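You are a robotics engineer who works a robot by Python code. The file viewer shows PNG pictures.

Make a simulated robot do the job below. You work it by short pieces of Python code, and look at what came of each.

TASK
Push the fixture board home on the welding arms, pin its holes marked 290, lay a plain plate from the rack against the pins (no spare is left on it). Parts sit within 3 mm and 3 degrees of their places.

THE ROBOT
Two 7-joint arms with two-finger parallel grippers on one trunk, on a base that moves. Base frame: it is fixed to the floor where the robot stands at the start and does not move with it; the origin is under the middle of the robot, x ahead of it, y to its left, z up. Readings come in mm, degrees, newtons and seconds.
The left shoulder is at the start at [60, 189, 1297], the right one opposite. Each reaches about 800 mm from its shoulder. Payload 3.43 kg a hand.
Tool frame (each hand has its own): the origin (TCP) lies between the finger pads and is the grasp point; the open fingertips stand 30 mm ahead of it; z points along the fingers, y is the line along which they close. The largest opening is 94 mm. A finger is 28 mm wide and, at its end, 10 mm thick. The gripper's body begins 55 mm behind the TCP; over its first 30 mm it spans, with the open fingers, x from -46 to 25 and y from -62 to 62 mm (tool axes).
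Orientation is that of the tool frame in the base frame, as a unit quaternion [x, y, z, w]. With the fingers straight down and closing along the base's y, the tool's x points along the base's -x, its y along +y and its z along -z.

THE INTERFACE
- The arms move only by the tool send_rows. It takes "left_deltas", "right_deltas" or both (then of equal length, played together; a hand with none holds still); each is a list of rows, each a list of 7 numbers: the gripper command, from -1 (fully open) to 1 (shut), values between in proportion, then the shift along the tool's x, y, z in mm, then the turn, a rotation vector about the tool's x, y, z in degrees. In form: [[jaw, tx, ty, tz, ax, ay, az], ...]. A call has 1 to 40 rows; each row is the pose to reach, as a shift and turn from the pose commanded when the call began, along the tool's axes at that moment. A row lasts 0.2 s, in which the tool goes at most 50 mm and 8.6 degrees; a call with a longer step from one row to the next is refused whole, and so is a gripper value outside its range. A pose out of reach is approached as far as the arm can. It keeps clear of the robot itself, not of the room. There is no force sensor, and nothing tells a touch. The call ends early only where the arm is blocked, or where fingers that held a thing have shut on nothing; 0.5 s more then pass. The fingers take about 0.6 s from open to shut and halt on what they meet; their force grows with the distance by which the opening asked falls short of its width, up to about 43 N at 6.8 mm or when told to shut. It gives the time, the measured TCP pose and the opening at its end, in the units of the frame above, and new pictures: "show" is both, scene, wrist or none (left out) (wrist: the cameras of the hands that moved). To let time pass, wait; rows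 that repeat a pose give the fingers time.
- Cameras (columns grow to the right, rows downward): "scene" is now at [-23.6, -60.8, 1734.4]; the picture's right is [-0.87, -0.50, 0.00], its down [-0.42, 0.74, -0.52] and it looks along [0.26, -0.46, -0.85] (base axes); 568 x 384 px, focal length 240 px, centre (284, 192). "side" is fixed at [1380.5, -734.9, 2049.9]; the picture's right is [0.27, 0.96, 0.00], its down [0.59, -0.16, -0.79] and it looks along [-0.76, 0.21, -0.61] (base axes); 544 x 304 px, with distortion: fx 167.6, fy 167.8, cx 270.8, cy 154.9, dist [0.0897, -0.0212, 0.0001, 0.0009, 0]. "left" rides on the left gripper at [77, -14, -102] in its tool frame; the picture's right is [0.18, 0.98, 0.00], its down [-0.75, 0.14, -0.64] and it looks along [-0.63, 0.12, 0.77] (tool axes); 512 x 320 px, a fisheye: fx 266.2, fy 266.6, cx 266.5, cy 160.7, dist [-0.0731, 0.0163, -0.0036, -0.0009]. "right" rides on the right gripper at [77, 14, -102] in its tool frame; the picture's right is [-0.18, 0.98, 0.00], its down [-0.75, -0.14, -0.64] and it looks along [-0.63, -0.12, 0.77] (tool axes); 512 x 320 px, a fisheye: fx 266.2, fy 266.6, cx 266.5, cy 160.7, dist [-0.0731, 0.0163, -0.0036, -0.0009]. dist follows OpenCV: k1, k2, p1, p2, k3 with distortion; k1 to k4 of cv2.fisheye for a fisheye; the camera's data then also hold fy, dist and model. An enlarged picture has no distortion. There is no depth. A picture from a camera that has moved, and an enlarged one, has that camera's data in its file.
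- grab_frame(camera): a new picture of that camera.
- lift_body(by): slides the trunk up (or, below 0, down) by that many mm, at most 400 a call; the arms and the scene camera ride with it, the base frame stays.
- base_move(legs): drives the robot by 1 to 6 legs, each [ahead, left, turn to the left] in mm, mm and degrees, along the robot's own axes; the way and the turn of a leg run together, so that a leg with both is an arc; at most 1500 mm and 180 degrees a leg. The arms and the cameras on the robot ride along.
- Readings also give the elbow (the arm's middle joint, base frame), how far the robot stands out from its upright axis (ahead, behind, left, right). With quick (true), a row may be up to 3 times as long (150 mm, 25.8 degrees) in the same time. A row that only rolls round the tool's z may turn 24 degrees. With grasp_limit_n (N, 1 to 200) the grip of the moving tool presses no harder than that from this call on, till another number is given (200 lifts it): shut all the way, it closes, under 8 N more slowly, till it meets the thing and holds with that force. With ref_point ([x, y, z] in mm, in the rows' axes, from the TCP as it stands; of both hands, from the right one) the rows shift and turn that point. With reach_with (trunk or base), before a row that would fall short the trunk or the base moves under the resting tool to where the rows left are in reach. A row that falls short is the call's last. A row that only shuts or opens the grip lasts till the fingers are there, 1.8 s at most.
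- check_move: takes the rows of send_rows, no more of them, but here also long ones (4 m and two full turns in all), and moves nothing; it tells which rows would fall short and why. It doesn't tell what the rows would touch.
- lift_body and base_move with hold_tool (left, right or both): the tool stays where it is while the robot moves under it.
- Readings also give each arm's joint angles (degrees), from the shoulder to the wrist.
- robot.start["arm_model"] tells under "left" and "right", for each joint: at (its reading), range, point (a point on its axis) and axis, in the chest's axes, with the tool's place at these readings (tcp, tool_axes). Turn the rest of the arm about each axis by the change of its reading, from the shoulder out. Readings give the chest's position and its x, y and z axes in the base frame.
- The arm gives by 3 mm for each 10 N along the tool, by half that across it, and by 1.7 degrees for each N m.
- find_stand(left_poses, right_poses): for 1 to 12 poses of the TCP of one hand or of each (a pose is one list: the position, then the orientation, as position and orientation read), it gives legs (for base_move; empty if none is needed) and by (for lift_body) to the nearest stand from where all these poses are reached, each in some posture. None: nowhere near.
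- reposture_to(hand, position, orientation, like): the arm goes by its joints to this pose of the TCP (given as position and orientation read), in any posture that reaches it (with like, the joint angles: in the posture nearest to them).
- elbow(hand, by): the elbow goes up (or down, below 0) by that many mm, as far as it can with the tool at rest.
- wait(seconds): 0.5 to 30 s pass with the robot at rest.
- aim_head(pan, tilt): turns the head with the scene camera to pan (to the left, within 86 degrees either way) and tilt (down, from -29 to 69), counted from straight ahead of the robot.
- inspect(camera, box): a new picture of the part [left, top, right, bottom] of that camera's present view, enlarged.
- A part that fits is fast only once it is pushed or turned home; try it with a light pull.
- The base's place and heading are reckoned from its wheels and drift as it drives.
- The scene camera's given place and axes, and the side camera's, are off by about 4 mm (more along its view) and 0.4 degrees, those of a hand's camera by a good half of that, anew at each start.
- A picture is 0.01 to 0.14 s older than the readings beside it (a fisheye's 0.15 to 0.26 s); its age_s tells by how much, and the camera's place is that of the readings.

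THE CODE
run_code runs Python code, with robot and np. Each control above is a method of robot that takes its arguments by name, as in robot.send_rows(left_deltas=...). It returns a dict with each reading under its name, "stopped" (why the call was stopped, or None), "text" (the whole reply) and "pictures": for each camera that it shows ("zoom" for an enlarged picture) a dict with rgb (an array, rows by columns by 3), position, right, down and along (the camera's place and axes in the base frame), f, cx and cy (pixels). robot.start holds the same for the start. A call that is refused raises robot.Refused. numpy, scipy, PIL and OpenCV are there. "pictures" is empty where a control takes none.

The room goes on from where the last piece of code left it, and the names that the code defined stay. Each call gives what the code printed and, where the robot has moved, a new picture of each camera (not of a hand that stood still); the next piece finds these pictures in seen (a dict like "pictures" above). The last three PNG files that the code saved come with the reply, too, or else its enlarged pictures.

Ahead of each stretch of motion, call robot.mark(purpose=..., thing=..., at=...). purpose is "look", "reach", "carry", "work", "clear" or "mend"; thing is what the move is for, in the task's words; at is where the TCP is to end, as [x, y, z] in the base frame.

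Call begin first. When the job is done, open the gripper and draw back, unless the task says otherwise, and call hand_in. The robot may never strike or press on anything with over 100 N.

Request:
begin()

```text
The code runs in /workdir/runs/start0.
clock: 0.0
left_position: [403.5, 289.3, 1188.3]
left_orientation: [0.001, 1.0, 0.0, -0.001]
left_gripper_width: 93.8
left_joint angles: [16.3, 19.4, 6.4, 113.0, 0.0, 41.1, -16.3]
left_elbow: [205.6, 232.8, 1573.1]
right_position: [315.5, -450.8, 1248.5]
right_orientation: [-0.001, 1.0, 0.0, -0.001]
right_gripper_width: 94.1
right_joint angles: [46.0, 12.9, 9.0, 104.4, 0.0, 53.6, -46.0]
right_elbow: [149.7, -278.5, 1586.0]
trunk travel left (down, up): [-869.0, 121.0]
robot x, y, heading: [0.8, -3.7, 0.0]
stands out: [455.0, 230.0, 351.0, 514.0]
chest position: [0.1, -1.5, 1297.2]
chest axes: [[1.0, 0.0, -0.0011], [0.0, 1.0, 0.0004], [0.0011, -0.0004, 1.0]]
head pan, tilt: [-60.1, 58.3]
at 0 s; pictures: scene, right, left, side
```

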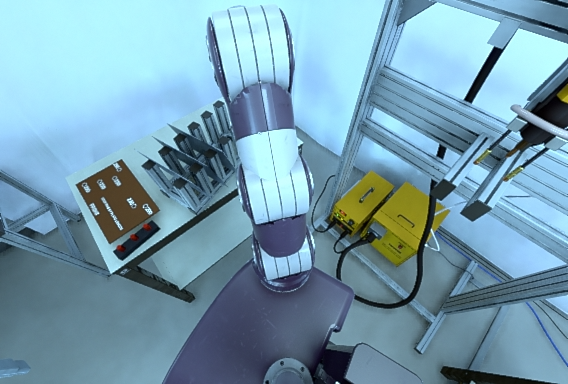

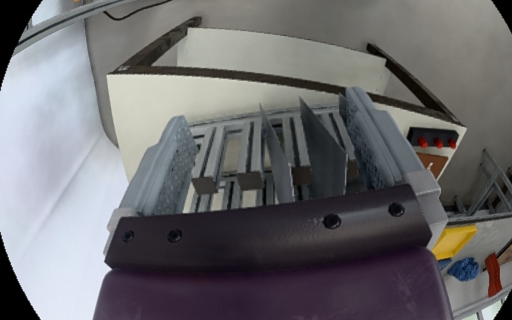

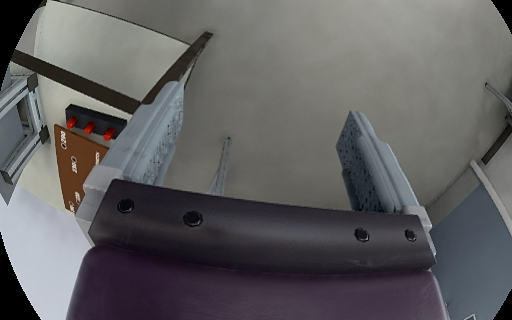

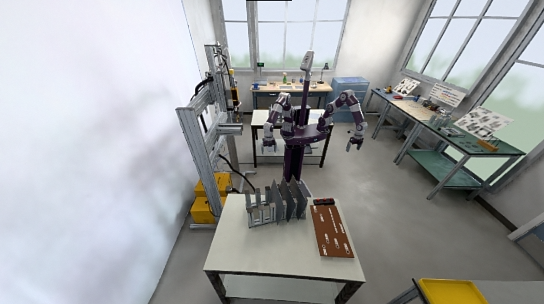

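```python
print(robot.start.keys())
print(robot.start['text'])
print(robot.start['arm_model'])
from PIL import Image
import cv2
def save(p,name,scale=1):
    im=Image.fromarray(p['rgb'] if isinstance(p,dict) else p)
    if scale!=1: im=im.resize((int(im.width*scale),int(im.height*scale)),Image.LANCZOS)
    im.save(name)
r=robot.inspect(camera='scene',box=[60,130,200,280]); z1=r['pictures']['zoom']; save(z1,'a.png')
print({k:v for k,v in z1.items() if k!='rgb'}, z1['rgb'].shape)
r=robot.inspect(camera='side',box=[170,60,270,160]); z2=r['pictures']['zoom']; save(z2,'b.png')
r=robot.inspect(camera='side',box=[235,170,365,270]); z3=r['pictures']['zoom']; save(z3,'c.png')
```

```text
dict_keys(['stopped', 'text', 'clock', 'left_position', 'left_orientation', 'left_gripper_width', 'left_joint angles', 'left_elbow', 'right_position', 'right_orientation', 'right_gripper_width', 'right_joint angles', 'right_elbow', 'trunk travel left (down, up)', 'robot x, y, heading', 'stands out', 'chest position', 'chest axes', 'head pan, tilt', 'pictures', 'arm_model'])
clock: 0.0
left_position: [403.5, 289.3, 1188.3]
left_orientation: [0.001, 1.0, 0.0, -0.001]
left_gripper_width: 93.8
left_joint angles: [16.3, 19.4, 6.4, 113.0, 0.0, 41.1, -16.3]
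left_elbow: [205.6, 232.8, 1573.1]
right_position: [315.5, -450.8, 1248.5]
right_orientation: [-0.001, 1.0, 0.0, -0.001]
right_gripper_width: 94.1
right_joint angles: [46.0, 12.9, 9.0, 104.4, 0.0, 53.6, -46.0]
right_elbow: [149.7, -278.5, 1586.0]
trunk travel left (down, up): [-869.0, 121.0]
robot x, y, heading: [0.8, -3.7, 0.0]
stands out: [455.0, 230.0, 351.0, 514.0]
chest position: [0.1, -1.5, 1297.2]
chest axes: [[1.0, 0.0, -0.0011], [0.0, 1.0, 0.0004], [0.0011, -0.0004, 1.0]]
head pan, tilt: [-60.1, 58.3]
{'left': {'at': [16.32, 19.43, 6.42, 113.02, -0.01, 41.12, -16.32], 'range': [[-129.0, 129.0], [-18.0, 155.0], [-26.0, 95.0], [2.0, 147.0], [-164.0, 164.0], [-115.0, 55.0], [-172.0, 172.0]], 'point': [[58.7, 189.3, -99.6], [58.5, 189.4, 0.4], [109.1, 204.3, 150.2], [205.3, 232.5, 278.0], [285.1, 255.9, 235.7], [401.3, 289.8, 97.2], [401.4, 289.8, 27.2]], 'axis': [[-0.0011, 0.0004, 1.0], [-0.281, 0.9597, -0.0007], [-0.281, 0.9597, -0.0007], [-0.281, 0.9597, -0.0007], [-0.632, -0.1845, 0.7527], [-0.2809, 0.9597, -0.0006], [-0.0011, 0.0003, 1.0]], 'slides': [False, False, False, False, False, False, False], 'tcp': [401.5, 289.7, -107.8], 'tool_axes': [[-1.0, 0.0001, -0.0011], [0.0001, 1.0, -0.0003], [0.0011, -0.0003, -1.0]]}, 'right': {'at': [45.95, 12.92, 8.99, 104.44, -0.01, 53.64, -45.95], 'range': [[-129.0, 129.0], [-18.0, 155.0], [-26.0, 95.0], [2.0, 147.0], [-164.0, 164.0], [-115.0, 55.0], [-172.0, 172.0]], 'point': [[58.7, -188.3, -99.5], [58.5, -188.3, 0.5], [83.0, -213.7, 155.3], [146.4, -279.4, 289.8], [209.2, -344.3, 266.5], [312.3, -450.8, 157.6], [312.4, -450.8, 87.6]], 'axis': [[0.0011, -0.0004, -1.0], [0.7188, 0.6952, 0.0005], [0.7188, 0.6952, 0.0005], [0.7188, 0.6952, 0.0005], [0.5606, -0.5791, -0.5919], [0.7187, 0.6953, 0.0004], [0.0011, -0.0005, -1.0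]], 'slides': [False, False, False, False, False, False, False], 'tcp': [312.6, -450.9, -47.4], 'tool_axes': [[-1.0, -0.0001, -0.0011], [-0.0001, 1.0, -0.0005], [0.0011, -0.0005, -1.0]]}}
{'position': array([ -23.6,  -60.8, 1734.4]), 'right': array([-8.671e-01, -4.981e-01,  8.000e-04]), 'down': array([-0.4244,  0.7381, -0.5245]), 'along': array([ 0.2607, -0.4551, -0.8514]), 'f': 615.3, 'cx': 678.2, 'cy': 158.7, 'age_s': 0.027} (384, 568, 3)
at 0 s; pictures: a.png, b.png, c.png
```

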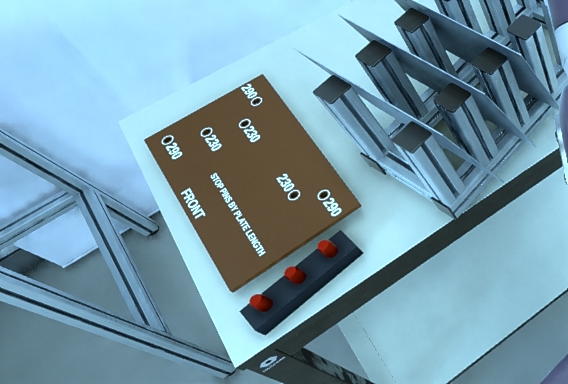

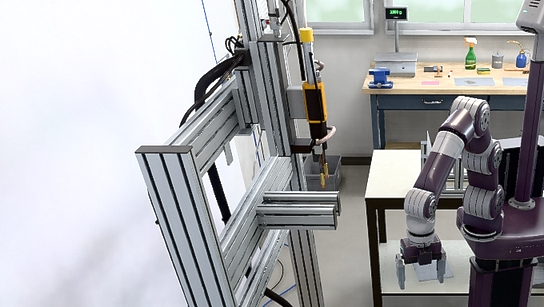

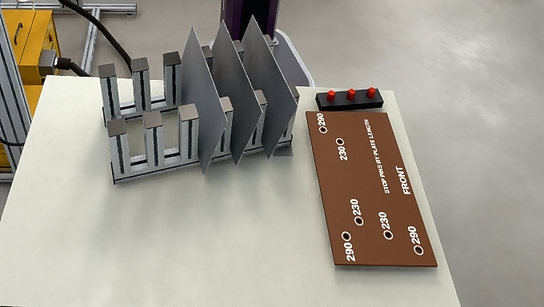

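```python
r=robot.inspect(camera='scene',box=[400,90,568,240]); z1=r['pictures']['zoom']; save(z1,'a.png',2)
r=robot.inspect(camera='side',box=[195,105,255,145]); z2=r['pictures']['zoom']; save(z2,'b.png',2)
r=robot.inspect(camera='side',box=[240,80,345,175]); z3=r['pictures']['zoom']; save(z3,'c.png',2)
```

```text
at 0 s; pictures: a.png, b.png, c.png
```

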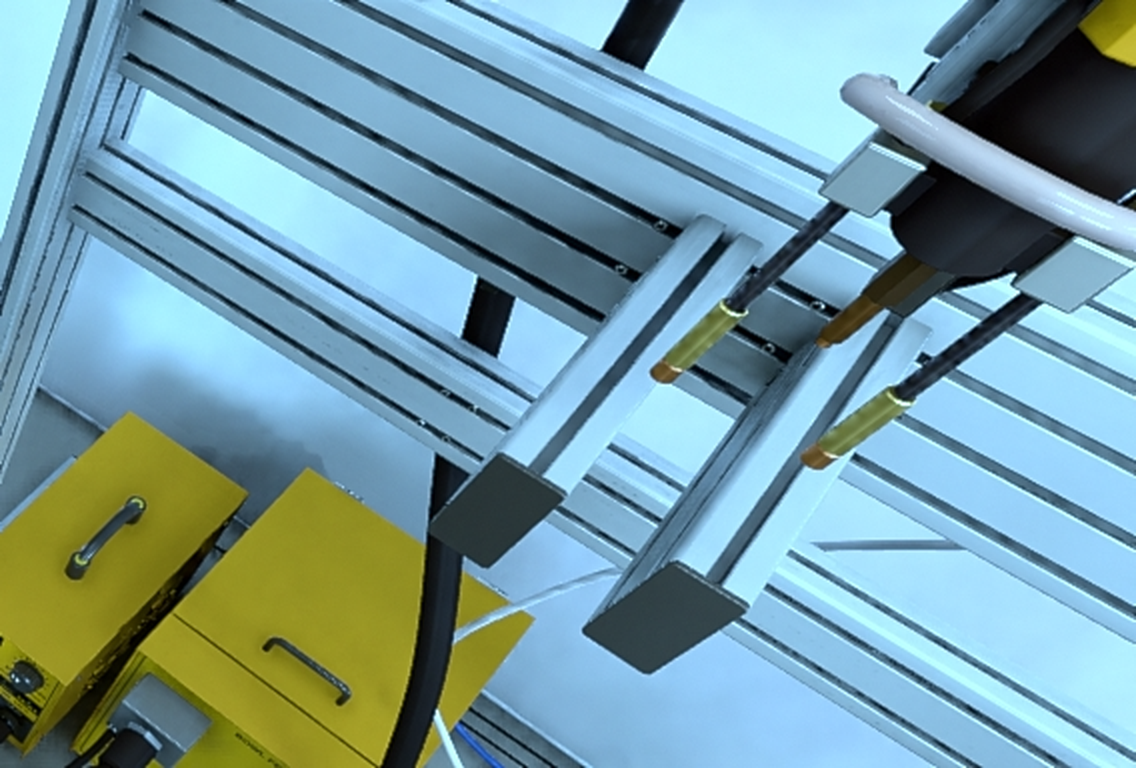

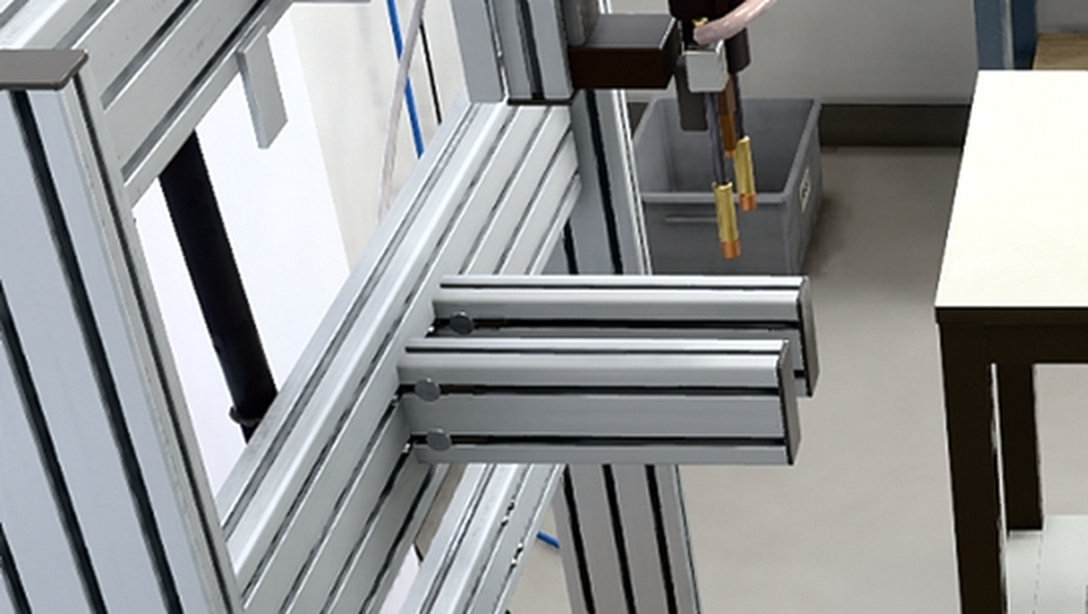

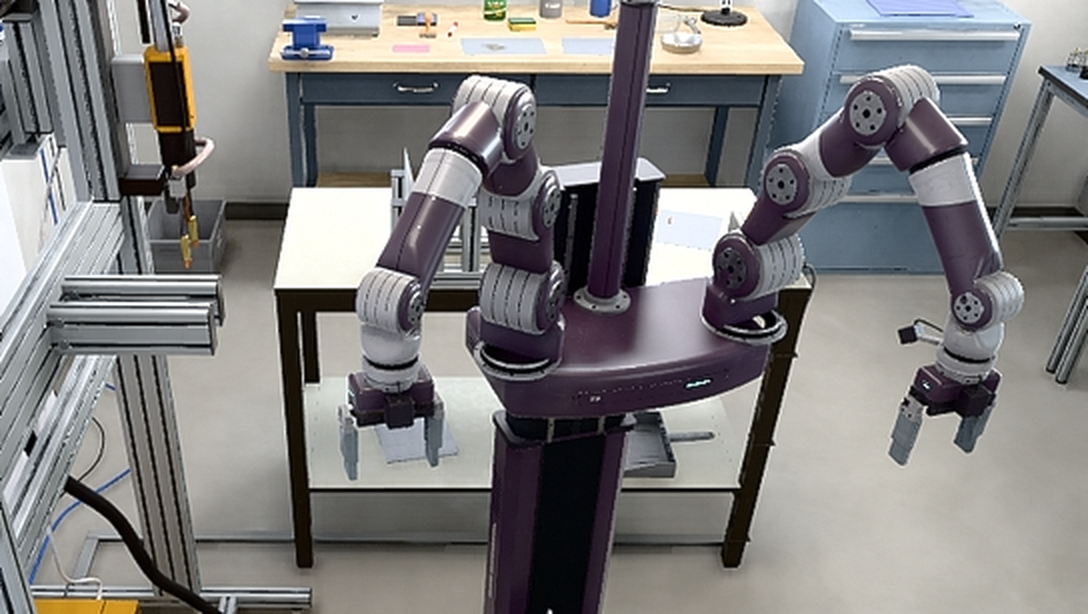

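```python
def zoom(cam,box,name=None,scale=2):
    z=robot.inspect(camera=cam,box=box)['pictures']['zoom']
    if name: save(z,name,scale)
    return z
zb1=zoom('scene',[70,150,170,250],'a.png')
zb2=zoom('side',[300,190,370,265],'b.png')
zb3=zoom('left',[30,80,150,220],'c.png')
```

```text
at 0 s; pictures: a.png, b.png, c.png
```

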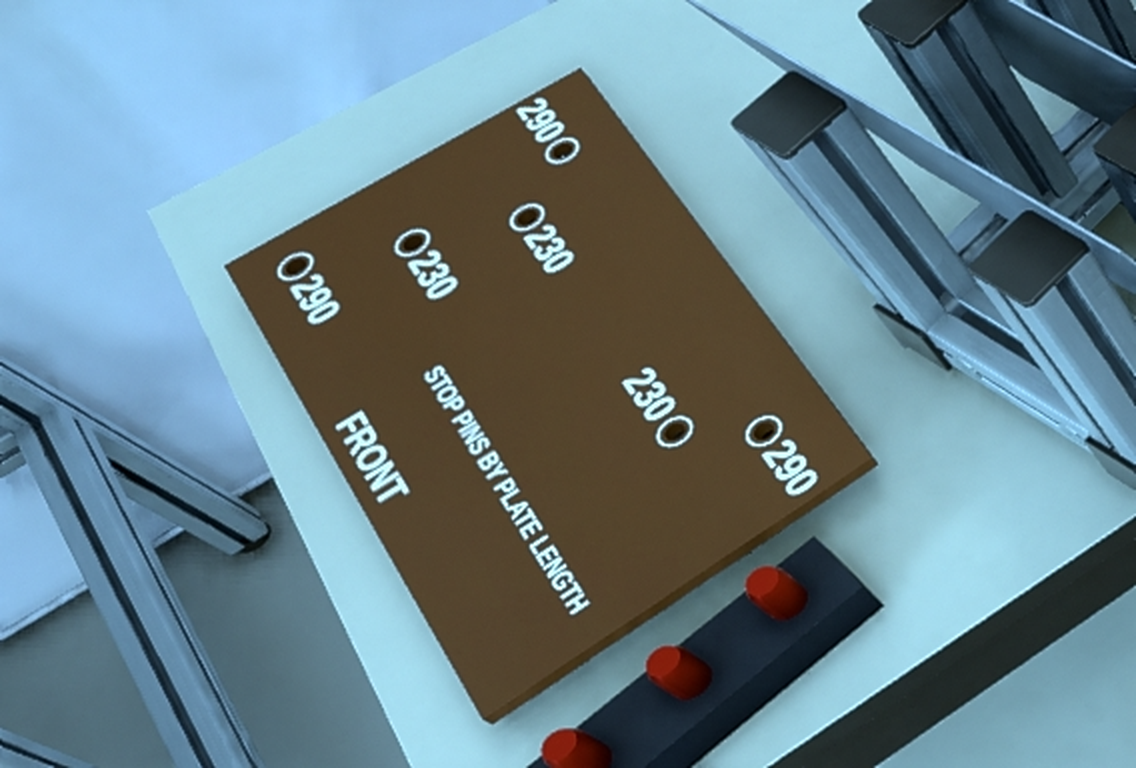

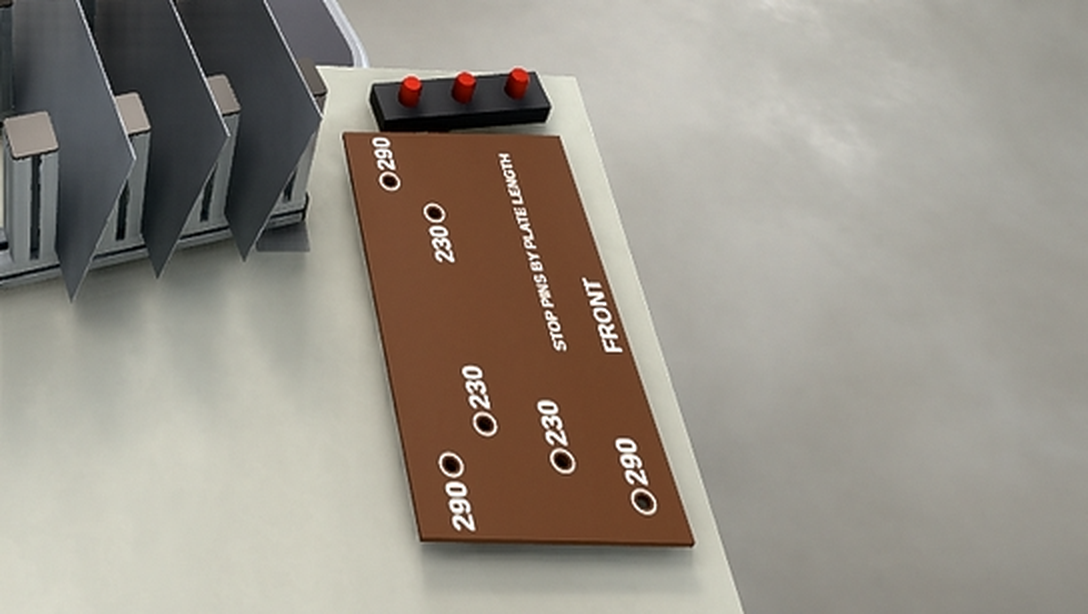

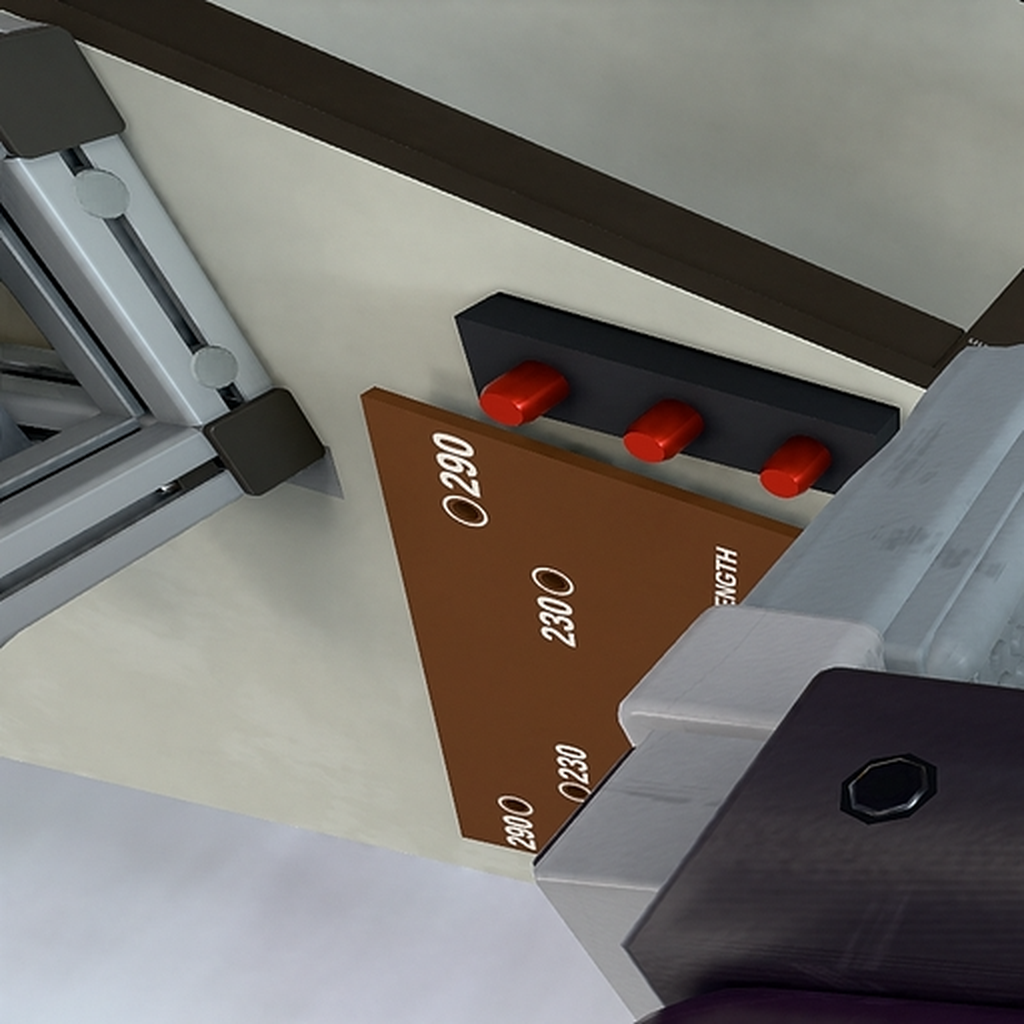

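```python
np.set_printoptions(precision=1,suppress=True,linewidth=160)
from scipy.spatial.transform import Rotation as Rot
def ray(p,u,v,s=1):
    # (u,v) in picture saved at scale s
    u=(u+0.5)/s-0.5; v=(v+0.5)/s-0.5
    fx=p['f']; fy=p.get('fy',fx)
    if 'dist' in p:
        K=np.array([[fx,0,p['cx']],[0,fy,p['cy']],[0,0,1.]])
        D=np.array(p['dist'],float)
        pt=np.array([[[u,v]]],float)
        if 'fish' in str(p.get('model','')): x,y=cv2.fisheye.undistortPoints(pt,K,D)[0,0]
        else: x,y=cv2.undistortPoints(pt,K,D)[0,0]
    else:
        x=(u-p['cx'])/fx; y=(v-p['cy'])/fy
    d=x*np.array(p['right'])+y*np.array(p['down'])+np.array(p['along'])
    return np.array(p['position'],float), d/np.linalg.norm(d)
def tri(*rays):
    A=np.zeros((3,3));b=np.zeros(3)
    for o,d in rays:
        M=np.eye(3)-np.outer(d,d);A+=M;b+=M@o
    x=np.linalg.solve(A,b)
    return x,np.array([np.linalg.norm(np.cross(x-o,d)) for o,d in rays])
def onz(r,z):
    o,d=r; return o+d*(z-o[2])/d[2]
def proj(p,X,s=1):
    d=np.array(X,float)-p['position']
    c=np.array([d@p['right'],d@p['down'],d@p['along']])
    fx=p['f']; fy=p.get('fy',fx)
    if 'dist' in p:
        K=np.array([[fx,0,p['cx']],[0,fy,p['cy']],[0,0,1.]]);D=np.array(p['dist'],float)
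        if 'fish' in str(p.get('model','')): uv=cv2.fisheye.projectPoints(c.reshape(1,1,3),np.zeros(3),np.zeros(3),K,D)[0][0,0]
        else: uv=cv2.projectPoints(c.reshape(1,1,3),np.zeros(3),np.zeros(3),K,D)[0][0,0]
    else: uv=np.array([p['cx']+fx*c[0]/c[2],p['cy']+fy*c[1]/c[2]])
    return (uv+0.5)*s-0.5
for z in (zb1,zb2,zb3): print({k:v for k,v in z.items() if k!='rgb'})
pts={'backR':((878,463),(344,133),(362,395)),
'backL':((582,68),(421,540),(463,837)),
'frontL':((225,266),(694,543),None),
'frontR':((485,720),(559,137),None),
'h290 backR':((763,431),(390,181),(465,511)),
'h290 backL':((562,151),(451,464),(515,806)),
'h290 side':((295,266),(644,501),None),
'h230 R':((674,431),(434,212),(552,580)),
'h230 L':((527,217),(485,423),None),
'h230 s':((412,243),(563,461),None),
'pin1':((764,584),(411,82),(505,407)),
'pin2':((663,663),(465,78),(648,444)),
'pin3':((560,745),(519,74),(784,480)),
}
for k,v in pts.items():
    rs=[ray(p,*uv,2) for p,uv in zip((zb1,zb2,zb3),v) if uv]
    print(k,*tri(*rs))
```

```text
{'position': array([ -23.6,  -60.8, 1734.4]), 'right': array([-0.9, -0.5,  0. ]), 'down': array([-0.4,  0.7, -0.5]), 'along': array([ 0.3, -0.5, -0.9]), 'f': 923.0, 'cx': 913.8, 'cy': 161.3, 'age_s': 0.027}
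{'position': array([1380.5, -734.9, 2049.9]), 'right': array([0.3, 1. , 0. ]), 'down': array([ 0.6, -0.2, -0.8]), 'along': array([-0.8,  0.2, -0.6]), 'f': 713.1, 'cx': 7.5, 'cy': -144.7, 'age_s': 0.021}
{'position': array([ 327.2,  275.9, 1289.6]), 'right': array([-0.2,  1. ,  0. ]), 'down': array([0.8, 0.1, 0.6]), 'along': array([ 0.6,  0.1, -0.8]), 'f': 513.1, 'cx': 755.9, 'cy': 293.2, 'age_s': 0.208}
backR [ 643.7 -197.8  869.4] [10.4  1.4 10. ]
backL [ 998.7 -304.6  868. ] [11.6  1.2 10.7]
frontL [1054.2 -103.4  860.8] [5.7 5.7]
frontR [700.2   2.4 865. ] [4.1 4.1]
h290 backR [ 706.5 -180.4  871.9] [8.7 1.2 8.5]
h290 backL [ 954.5 -254.7  870.4] [10.8  1.2 10. ]
h290 side [1017.3 -123.   862.7] [5.7 5.7]
h230 R [ 747.3 -156.4  871.9] [8.6 1.2 8.3]
h230 L [ 929.  -211.9  863.8] [4.8 4.8]
h230 s [ 972.8 -166.9  862.6] [5.2 5.2]
pin1 [ 622.7 -116.5  892.6] [7.9 2.  8.9]
pin2 [632.7 -62.3 892.6] [7.3 2.  8.2]
pin3 [642.7  -8.4 892.5] [7.6 2.1 8.2]
at 0 s; pictures: none, as the robot has not moved
```

```python
za1=zoom('scene',[400,90,568,240])
za2=zoom('side',[195,105,255,145])
pts={'arm1 front top outer(+x)':((497,452),(789,353)),
'arm1 front top inner':((566,494),(783,340)),
'arm1 front bot outer':((430,528),(794,464)),
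'arm2 front top inner':((677,561),(805,290)),
'arm2 front top outer':((748,606),(808,277)),
'arm2 front bot inner':((583,630),(811,396)),
'arm1 back top outer':((698,214),(398,352)),
'arm2 back top outer':((932,326),(446,277)),
'leg1 tip':((661,375),(731,256)),
'leg2 tip':((814,461),(748,208)),
'gun tip':((823,343),(729,152)),
}
for k,v in pts.items():
    rs=[ray(p,*uv,2) for p,uv in zip((za1,za2),v) if uv]
    print(k,*tri(*rs))
zt1=zoom('scene',[90,200,180,290],'a.png')
zt2=zoom('right',[395,110,475,190],'b.png')
zt3=zoom('right',[170,80,370,210],'c.png')
```

```text
arm1 front top outer(+x) [-216.5 -611.6 1191.2] [2.6 2.6]
arm1 front top inner [-257.7 -611.9 1180.2] [2.1 2.1]
arm1 front bot outer [-221.6 -618.5 1103.9] [0.1 0.1]
arm2 front top inner [-310.3 -588.3 1189.2] [2.2 2.2]
arm2 front top outer [-347.5 -582.9 1181.9] [0.5 0.5]
arm2 front bot inner [-313.3 -593.1 1103.8] [0.9 0.9]
arm1 back top outer [-292.2 -867.9 1187.4] [4.6 4.6]
arm2 back top outer [-420.1 -836.2 1182.2] [1. 1.]
leg1 tip [-256.9 -640.5 1249.5] [0.9 0.9]
leg2 tip [-327.3 -620.5 1249.8] [0.9 0.9]
gun tip [-291.3 -630.2 1306.9] [2.4 2.4]
at 0 s; pictures: a.png, b.png, c.png
```

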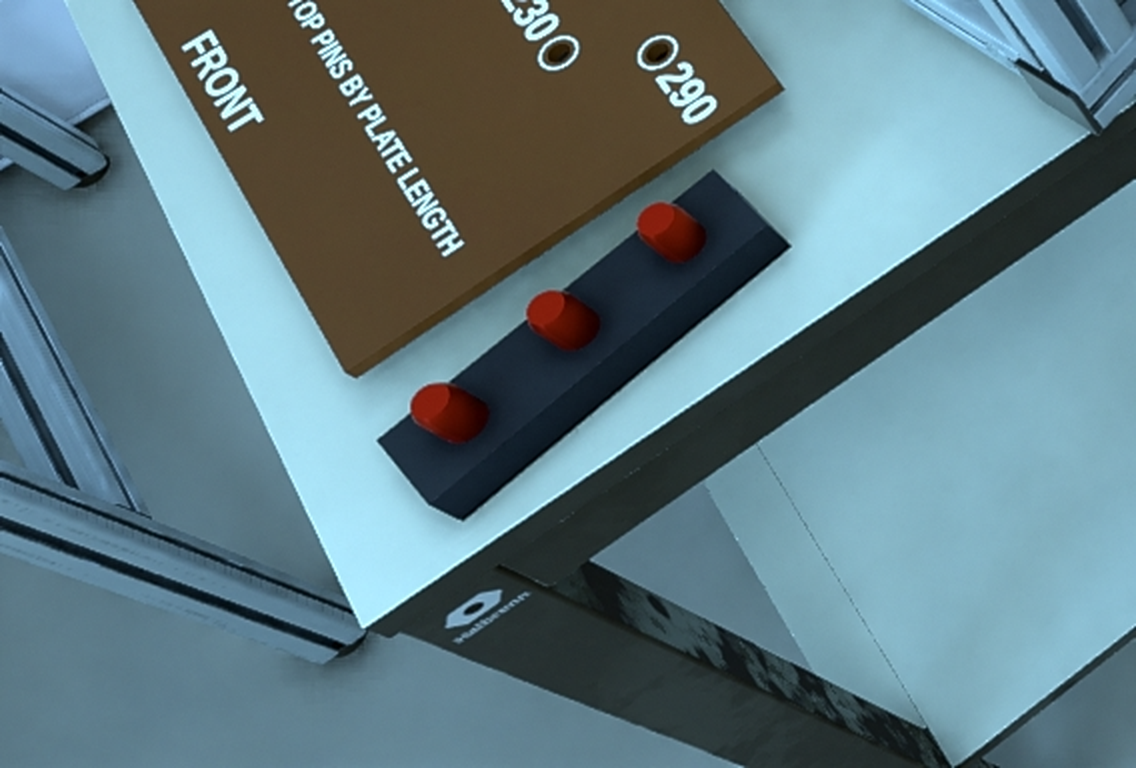

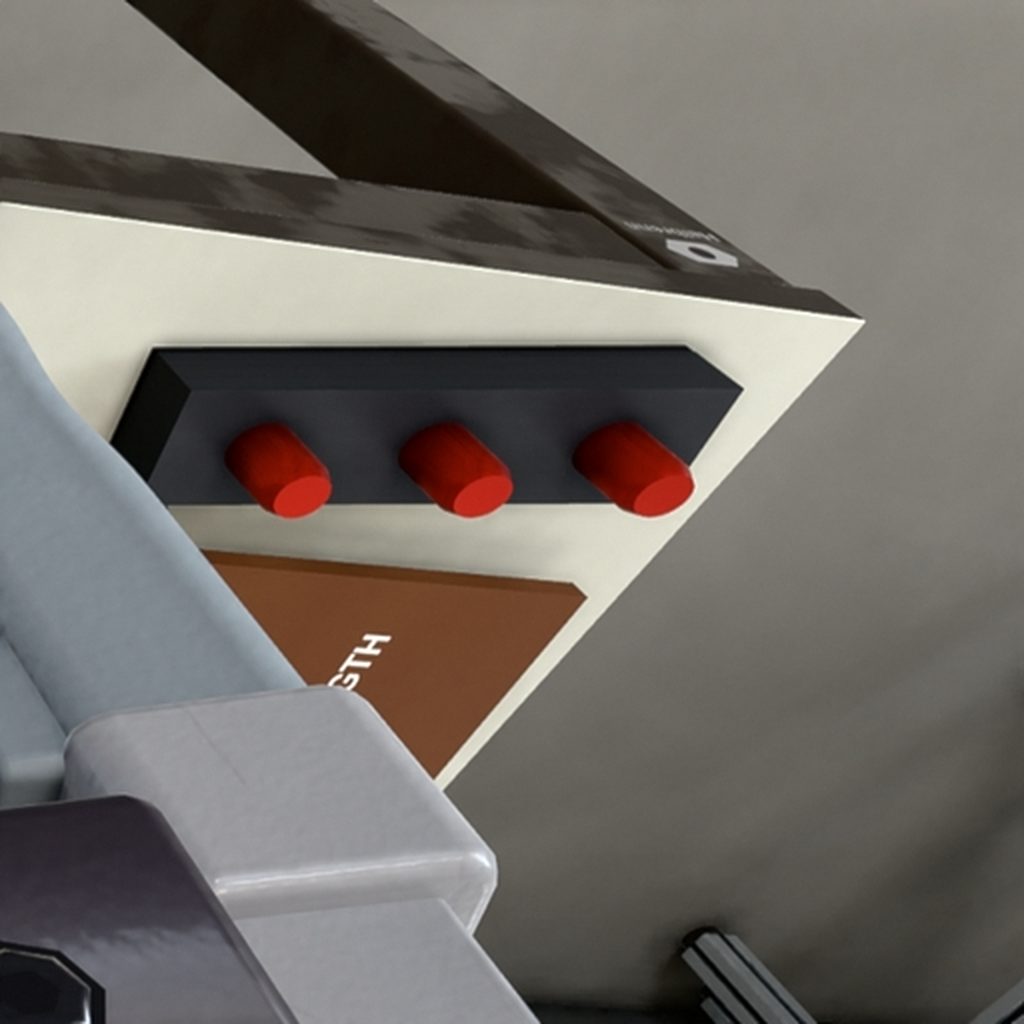

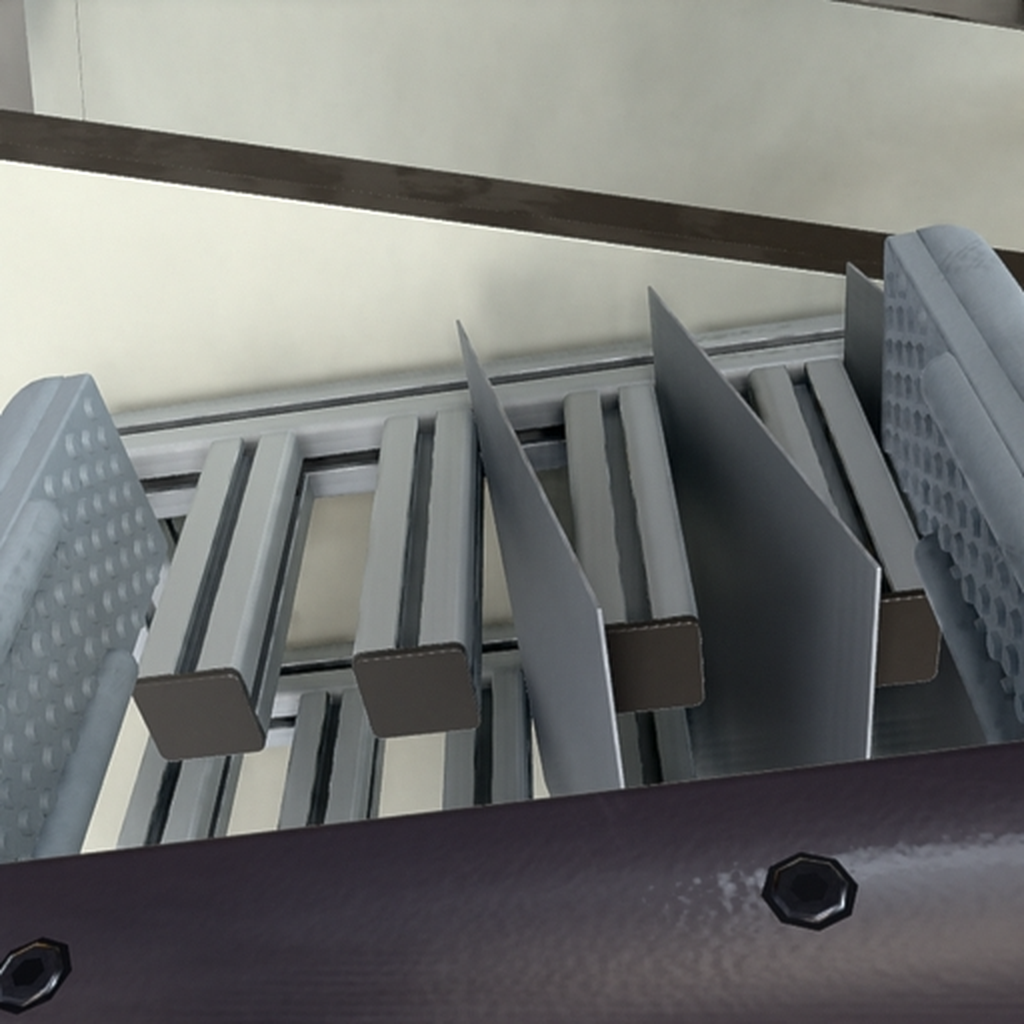

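```python
pts={'table corner':[(zt1,(363,628)),(zt2,(865,321)),(zb2,(574,77))],
'board frontR top':[(zt1,(345,371)),(zt2,(586,598)),(zb2,(559,137))],
'board frontR bot':[(zt1,(357,378)),(zt2,(573,583))],
'pin1':[(zt1,(659,219)),(zt2,(302,496)),(zb2,(411,82)),(zb3,(505,407))],
'pin2':[(zt1,(549,306)),(zt2,(482,495)),(zb2,(465,78)),(zb3,(648,444))],
'pin3':[(zt1,(433,399)),(zt2,(662,494)),(zb2,(519,74)),(zb3,(784,480))],
'block c1 bot':[(zt1,(790,246)),(zt2,(153,349)),(zb3,(499,292))],
'block c1 top':[(zt1,(766,225)),(zt2,(190,390)),(zb3,(455,317))],
'block c2 bot':[(zt1,(462,520)),(zt2,(686,346)),(zb3,(899,408))],
'block c2 top':[(zt1,(430,505)),(zt2,(743,389)),(zb3,(877,434))],
}
for k,v in pts.items():
    print(k,*tri(*[ray(p,*uv,2) for p,uv in v]), '| no scene',tri(*[ray(p,*uv,2) for p,uv in v[1:]]) if len(v)>2 else '')
zr1=zoom('scene',[130,95,250,220],'a.png')
zr2=zoom('side',[240,170,315,232],'b.png')
zr3=zoom('side',[265,90,330,125],'c.png')
```

```text
table corner [628.2  74.  845.8] [10.1  9.3  1.2] | no scene (array([633.5,  70.7, 853.8]), array([1., 1.]))
board frontR top [704.6   0.  874.5] [10.2  9.1  1.9] | no scene (array([709.6,  -1.8, 881.7]), array([1.5, 1.5]))
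board frontR bot [696.6  -3.6 874.5] [9.5 9.5] | no scene 
pin1 [ 625.2 -117.3  896.1] [11.6  8.2  2.5  6.3] | no scene (array([ 628.8, -116.7,  899.5]), array([3.3, 5. , 4.6]))
pin2 [635.1 -63.5 895.8] [11.2  8.2  2.4  6.2] | no scene (array([638.4, -62.6, 899. ]), array([3.6, 4.9, 4.7]))
pin3 [645.   -9.4 895.5] [11.1  8.1  2.5  6.3] | no scene (array([648.2,  -8.4, 898.6]), array([3.9, 4.9, 4.8]))
block c1 bot [ 601.1 -142.1  844.2] [11.7  7.9  4. ] | no scene (array([ 605.9, -140.1,  847.5]), array([2., 2.]))
block c1 top [ 601.1 -142.2  869.1] [11.6  7.3  4.4] | no scene (array([ 605.9, -140.5,  872.2]), array([1.5, 1.5]))
block c2 bot [631.6  24.  843.6] [11.7  7.9  4.2] | no scene (array([636.2,  26.3, 846.8]), array([2.1, 2.1]))
block c2 top [631.6  24.4 867.9] [12.1  8.4  4.2] | no scene (array([636.4,  26.9, 871.1]), array([2.4, 2.4]))
at 0 s; pictures: a.png, b.png, c.png
```

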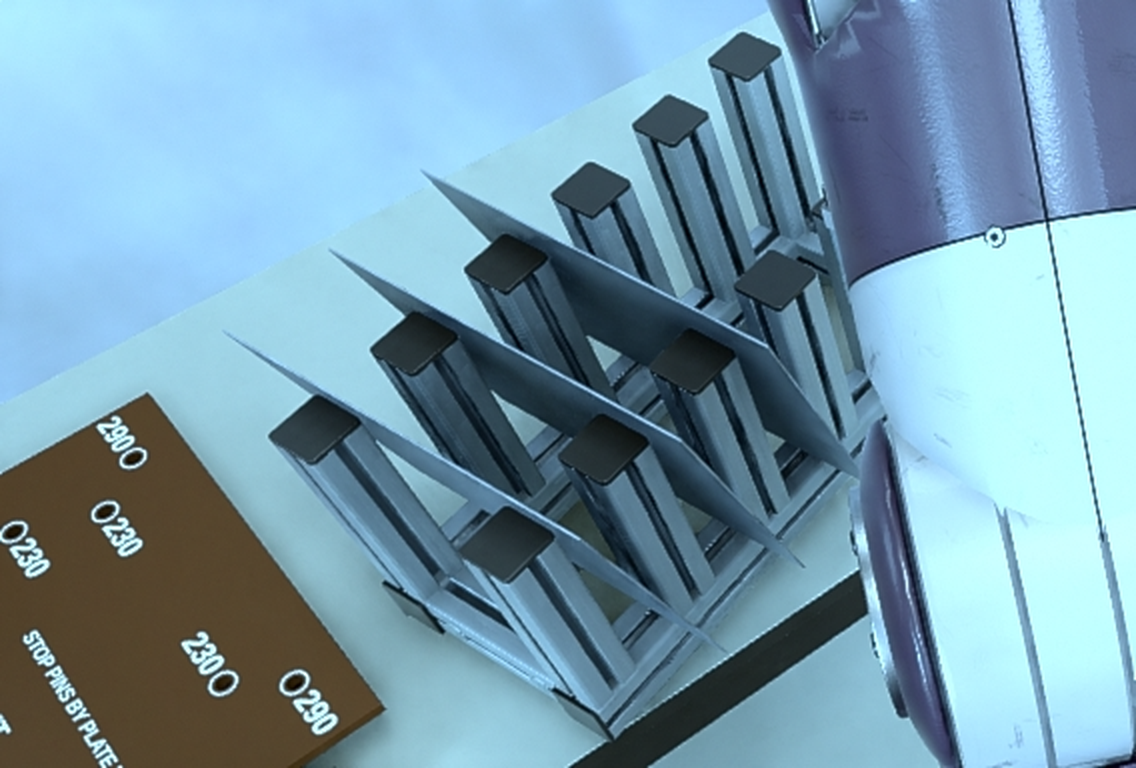

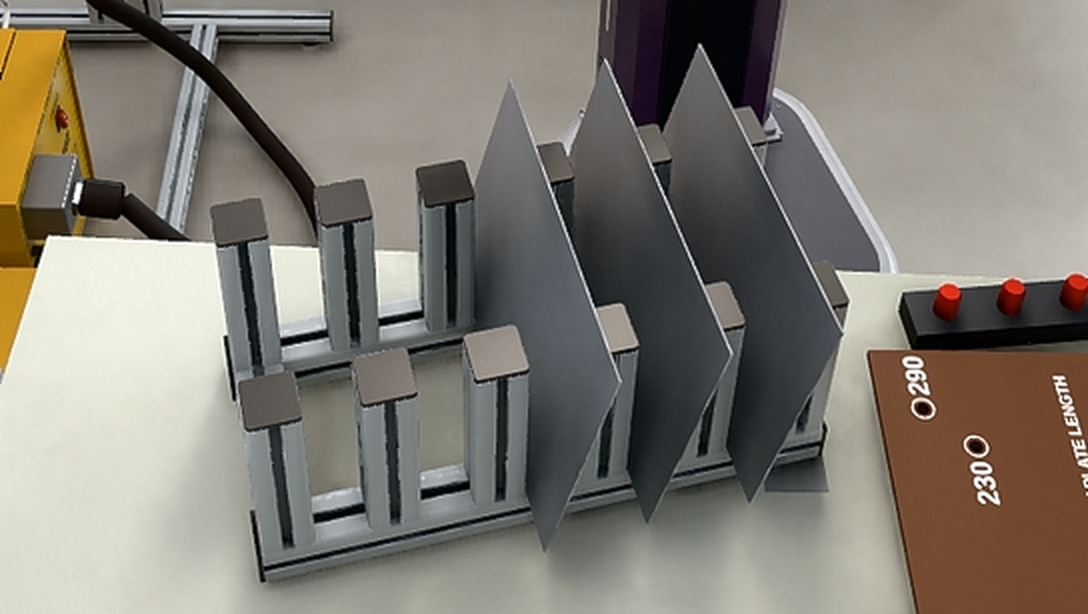

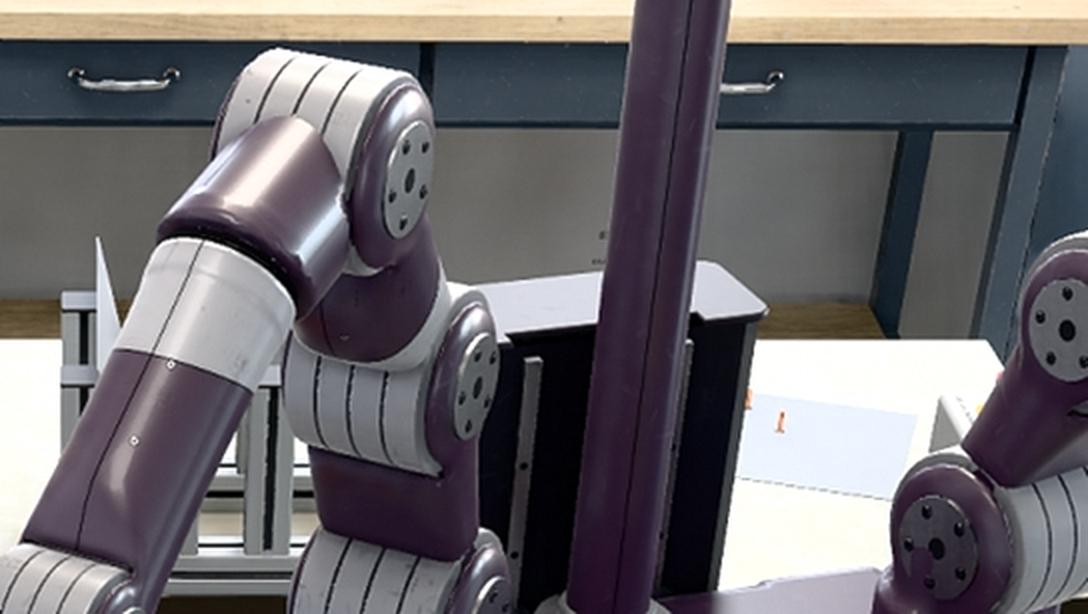

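```python
th0=np.radians(-105.7)
W=np.array([np.cos(th0),np.sin(th0),0]);U=np.array([-np.sin(th0),np.cos(th0),0]);Z=np.array([0,0,1.])
def room(x): return np.array([x@W,x@U,x[2]])
def base(w,u,z): return w*W+u*U+z*Z
pts={'pl3 near top':[(zr1,(767,345)),(zr2,(511,80)),(zt3,(599,608))],
'pl3 far top':[(zr1,(422,170)),(zr2,(620,380))],
'pl2 near top':[(zr1,(679,440)),(zr2,(606,59)),(zt3,(878,568))],
'pl2 far top':[(zr1,(329,249)),(zr2,(731,354))],
'pl1 near top':[(zr1,(579,537)),(zr2,(700,43))],
'pl1 far top':[(zr1,(224,331)),(zr2,(841,334))],
'pl2 near bot':[(zr1,(804,568)),(zt3,(649,286))],
'pl1 near bot':[(zr1,(727,654)),(zt3,(847,262))],
'post far1':[(zr1,(745,55)),(zr2,(271,400))],
'post far3':[(zr1,(591,189)),(zr2,(496,353))],
'post near3':[(zr1,(776,280)),(zr2,(444,183)),(zt3,(417,691))],
}
P={}
for k,v in pts.items():
    x,e=tri(*[ray(p,*uv,2) for p,uv in v]);P[k]=x
    print(k,x,e,room(x))
print(np.linalg.norm(P['pl2 near top']-P['pl2 far top']),np.linalg.norm(P['pl2 near top']-P['pl2 near bot']),np.linalg.norm(P['pl1 near top']-P['pl1 near bot']))
zw1=zoom('scene',[340,0,568,200],'a.png')
zw2=zoom('side',[170,35,260,150],'b.png')
zw3=zoom('side',[180,140,320,230],'c.png')
```

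```text
pl3 near top [ 462.6 -451.7 1078.7] [6.8 1.6 7.2] [ 309.6  567.6 1078.7]
pl3 far top [ 744.  -461.2 1070.1] [2. 2.] [ 242.6  841.  1070.1]
pl2 near top [ 461.7 -372.1 1079.5] [6.7 0.9 6.8] [ 233.2  545.2 1079.5]
pl2 far top [ 744.4 -381.3 1069.6] [2.1 2.1] [ 165.6  819.8 1069.6]
pl1 near top [ 461.3 -292.5 1075.7] [1.3 1.3] [ 156.7  523.3 1075.7]
pl1 far top [ 749.2 -301.9 1069. ] [2.3 2.3] [  87.9  803.  1069. ]
pl2 near bot [ 458.9 -417.3  888.5] [9. 9.] [277.6 554.7 888.5]
pl1 near bot [ 464.  -338.7  886. ] [9.3 9.3] [200.5 538.3 886. ]
post far1 [ 670.4 -687.7 1032.7] [1.4 1.4] [ 480.6  831.5 1032.7]
post far3 [ 675.3 -527.4 1032.7] [1.4 1.4] [ 325.   792.8 1032.7]
post near3 [ 519.9 -521.1 1040.5] [7.6 2.6 8.5] [ 361.   641.6 1040.5]
282.9935949169181 196.33814484309084 195.26027719614277
at 0 s; pictures: a.png, b.png, c.png
```

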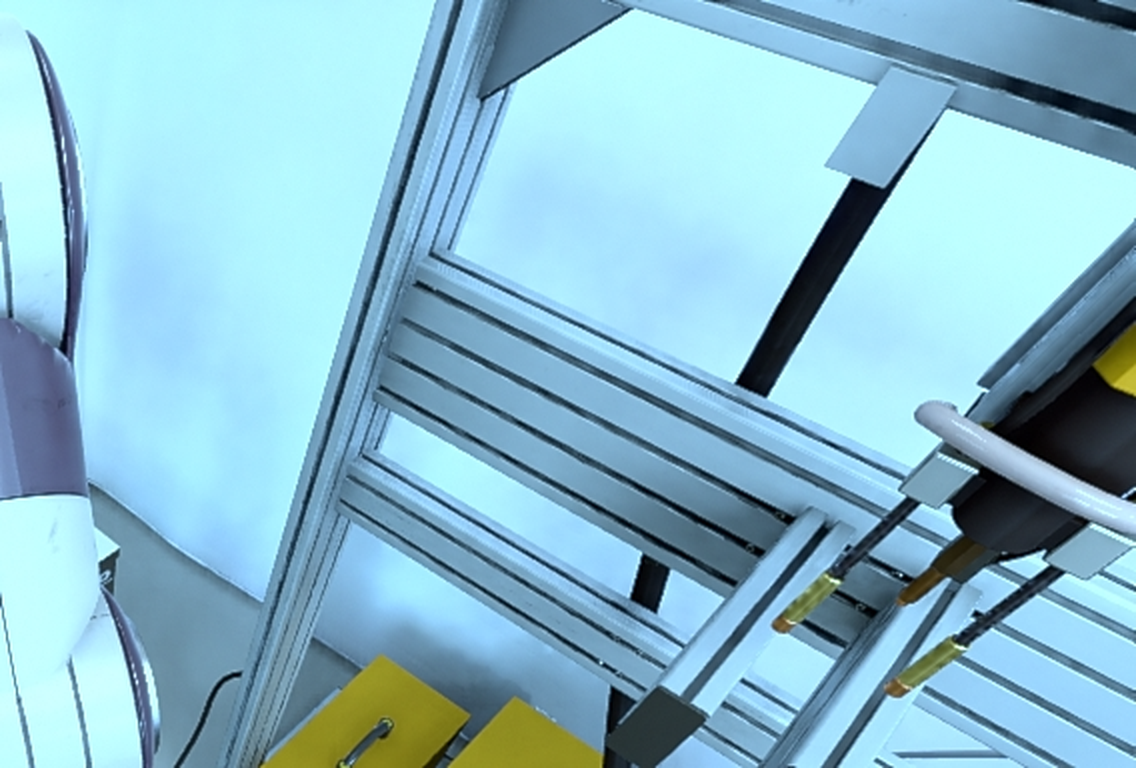

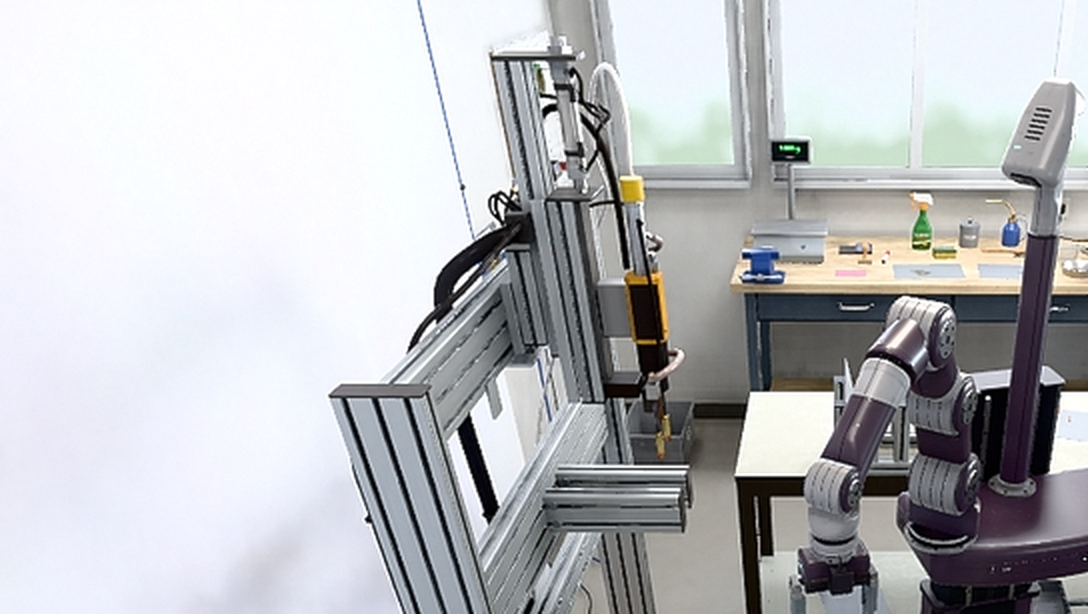

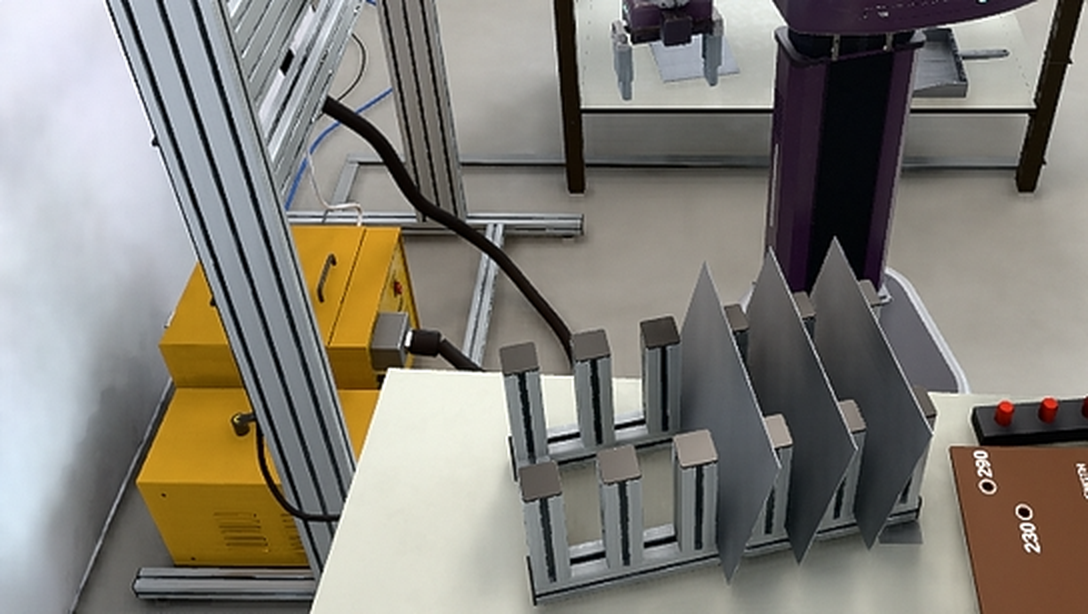

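```python
s0=robot.start['pictures']
robot.mark(purpose='look',thing='fixture board and the floor before it',at=[403,289,1188])
r=robot.aim_head(pan=15,tilt=52)
print(r['text'])
sc1=r['pictures']['scene']; save(sc1,'a.png',2)
print({k:v for k,v in sc1.items() if k!='rgb'})
```

```text
clock: 1.9
left_position: [403.5, 289.2, 1188.6]
left_orientation: [0.001, 1.0, 0.001, -0.001]
left_gripper_width: 93.8
left_joint angles: [16.3, 19.4, 6.4, 113.0, -0.1, 41.2, -16.2]
left_elbow: [205.6, 232.8, 1573.1]
right_position: [315.5, -451.0, 1248.6]
right_orientation: [-0.001, 1.0, 0.0, -0.001]
right_gripper_width: 94.1
right_joint angles: [45.9, 13.0, 9.0, 104.4, 0.0, 53.7, -45.9]
right_elbow: [147.2, -278.6, 1584.4]
trunk travel left (down, up): [-869.0, 121.0]
robot x, y, heading: [0.8, -3.7, 0.0]
stands out: [455.0, 230.0, 351.0, 514.0]
chest position: [0.1, -1.5, 1297.2]
chest axes: [[1.0, 0.0, -0.0011], [0.0, 1.0, 0.0004], [0.0011, -0.0004, 1.0]]
head pan, tilt: [14.9, 52.0]
{'position': array([  15.3,   18.8, 1742.3]), 'right': array([ 0.3, -1. , -0. ]), 'down': array([-0.8, -0.2, -0.6]), 'along': array([ 0.6,  0.2, -0.8]), 'f': 240.4, 'cx': 284.0, 'cy': 192.0, 'age_s': 0.035}
at 2 s; pictures: scene, side, a.png
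```

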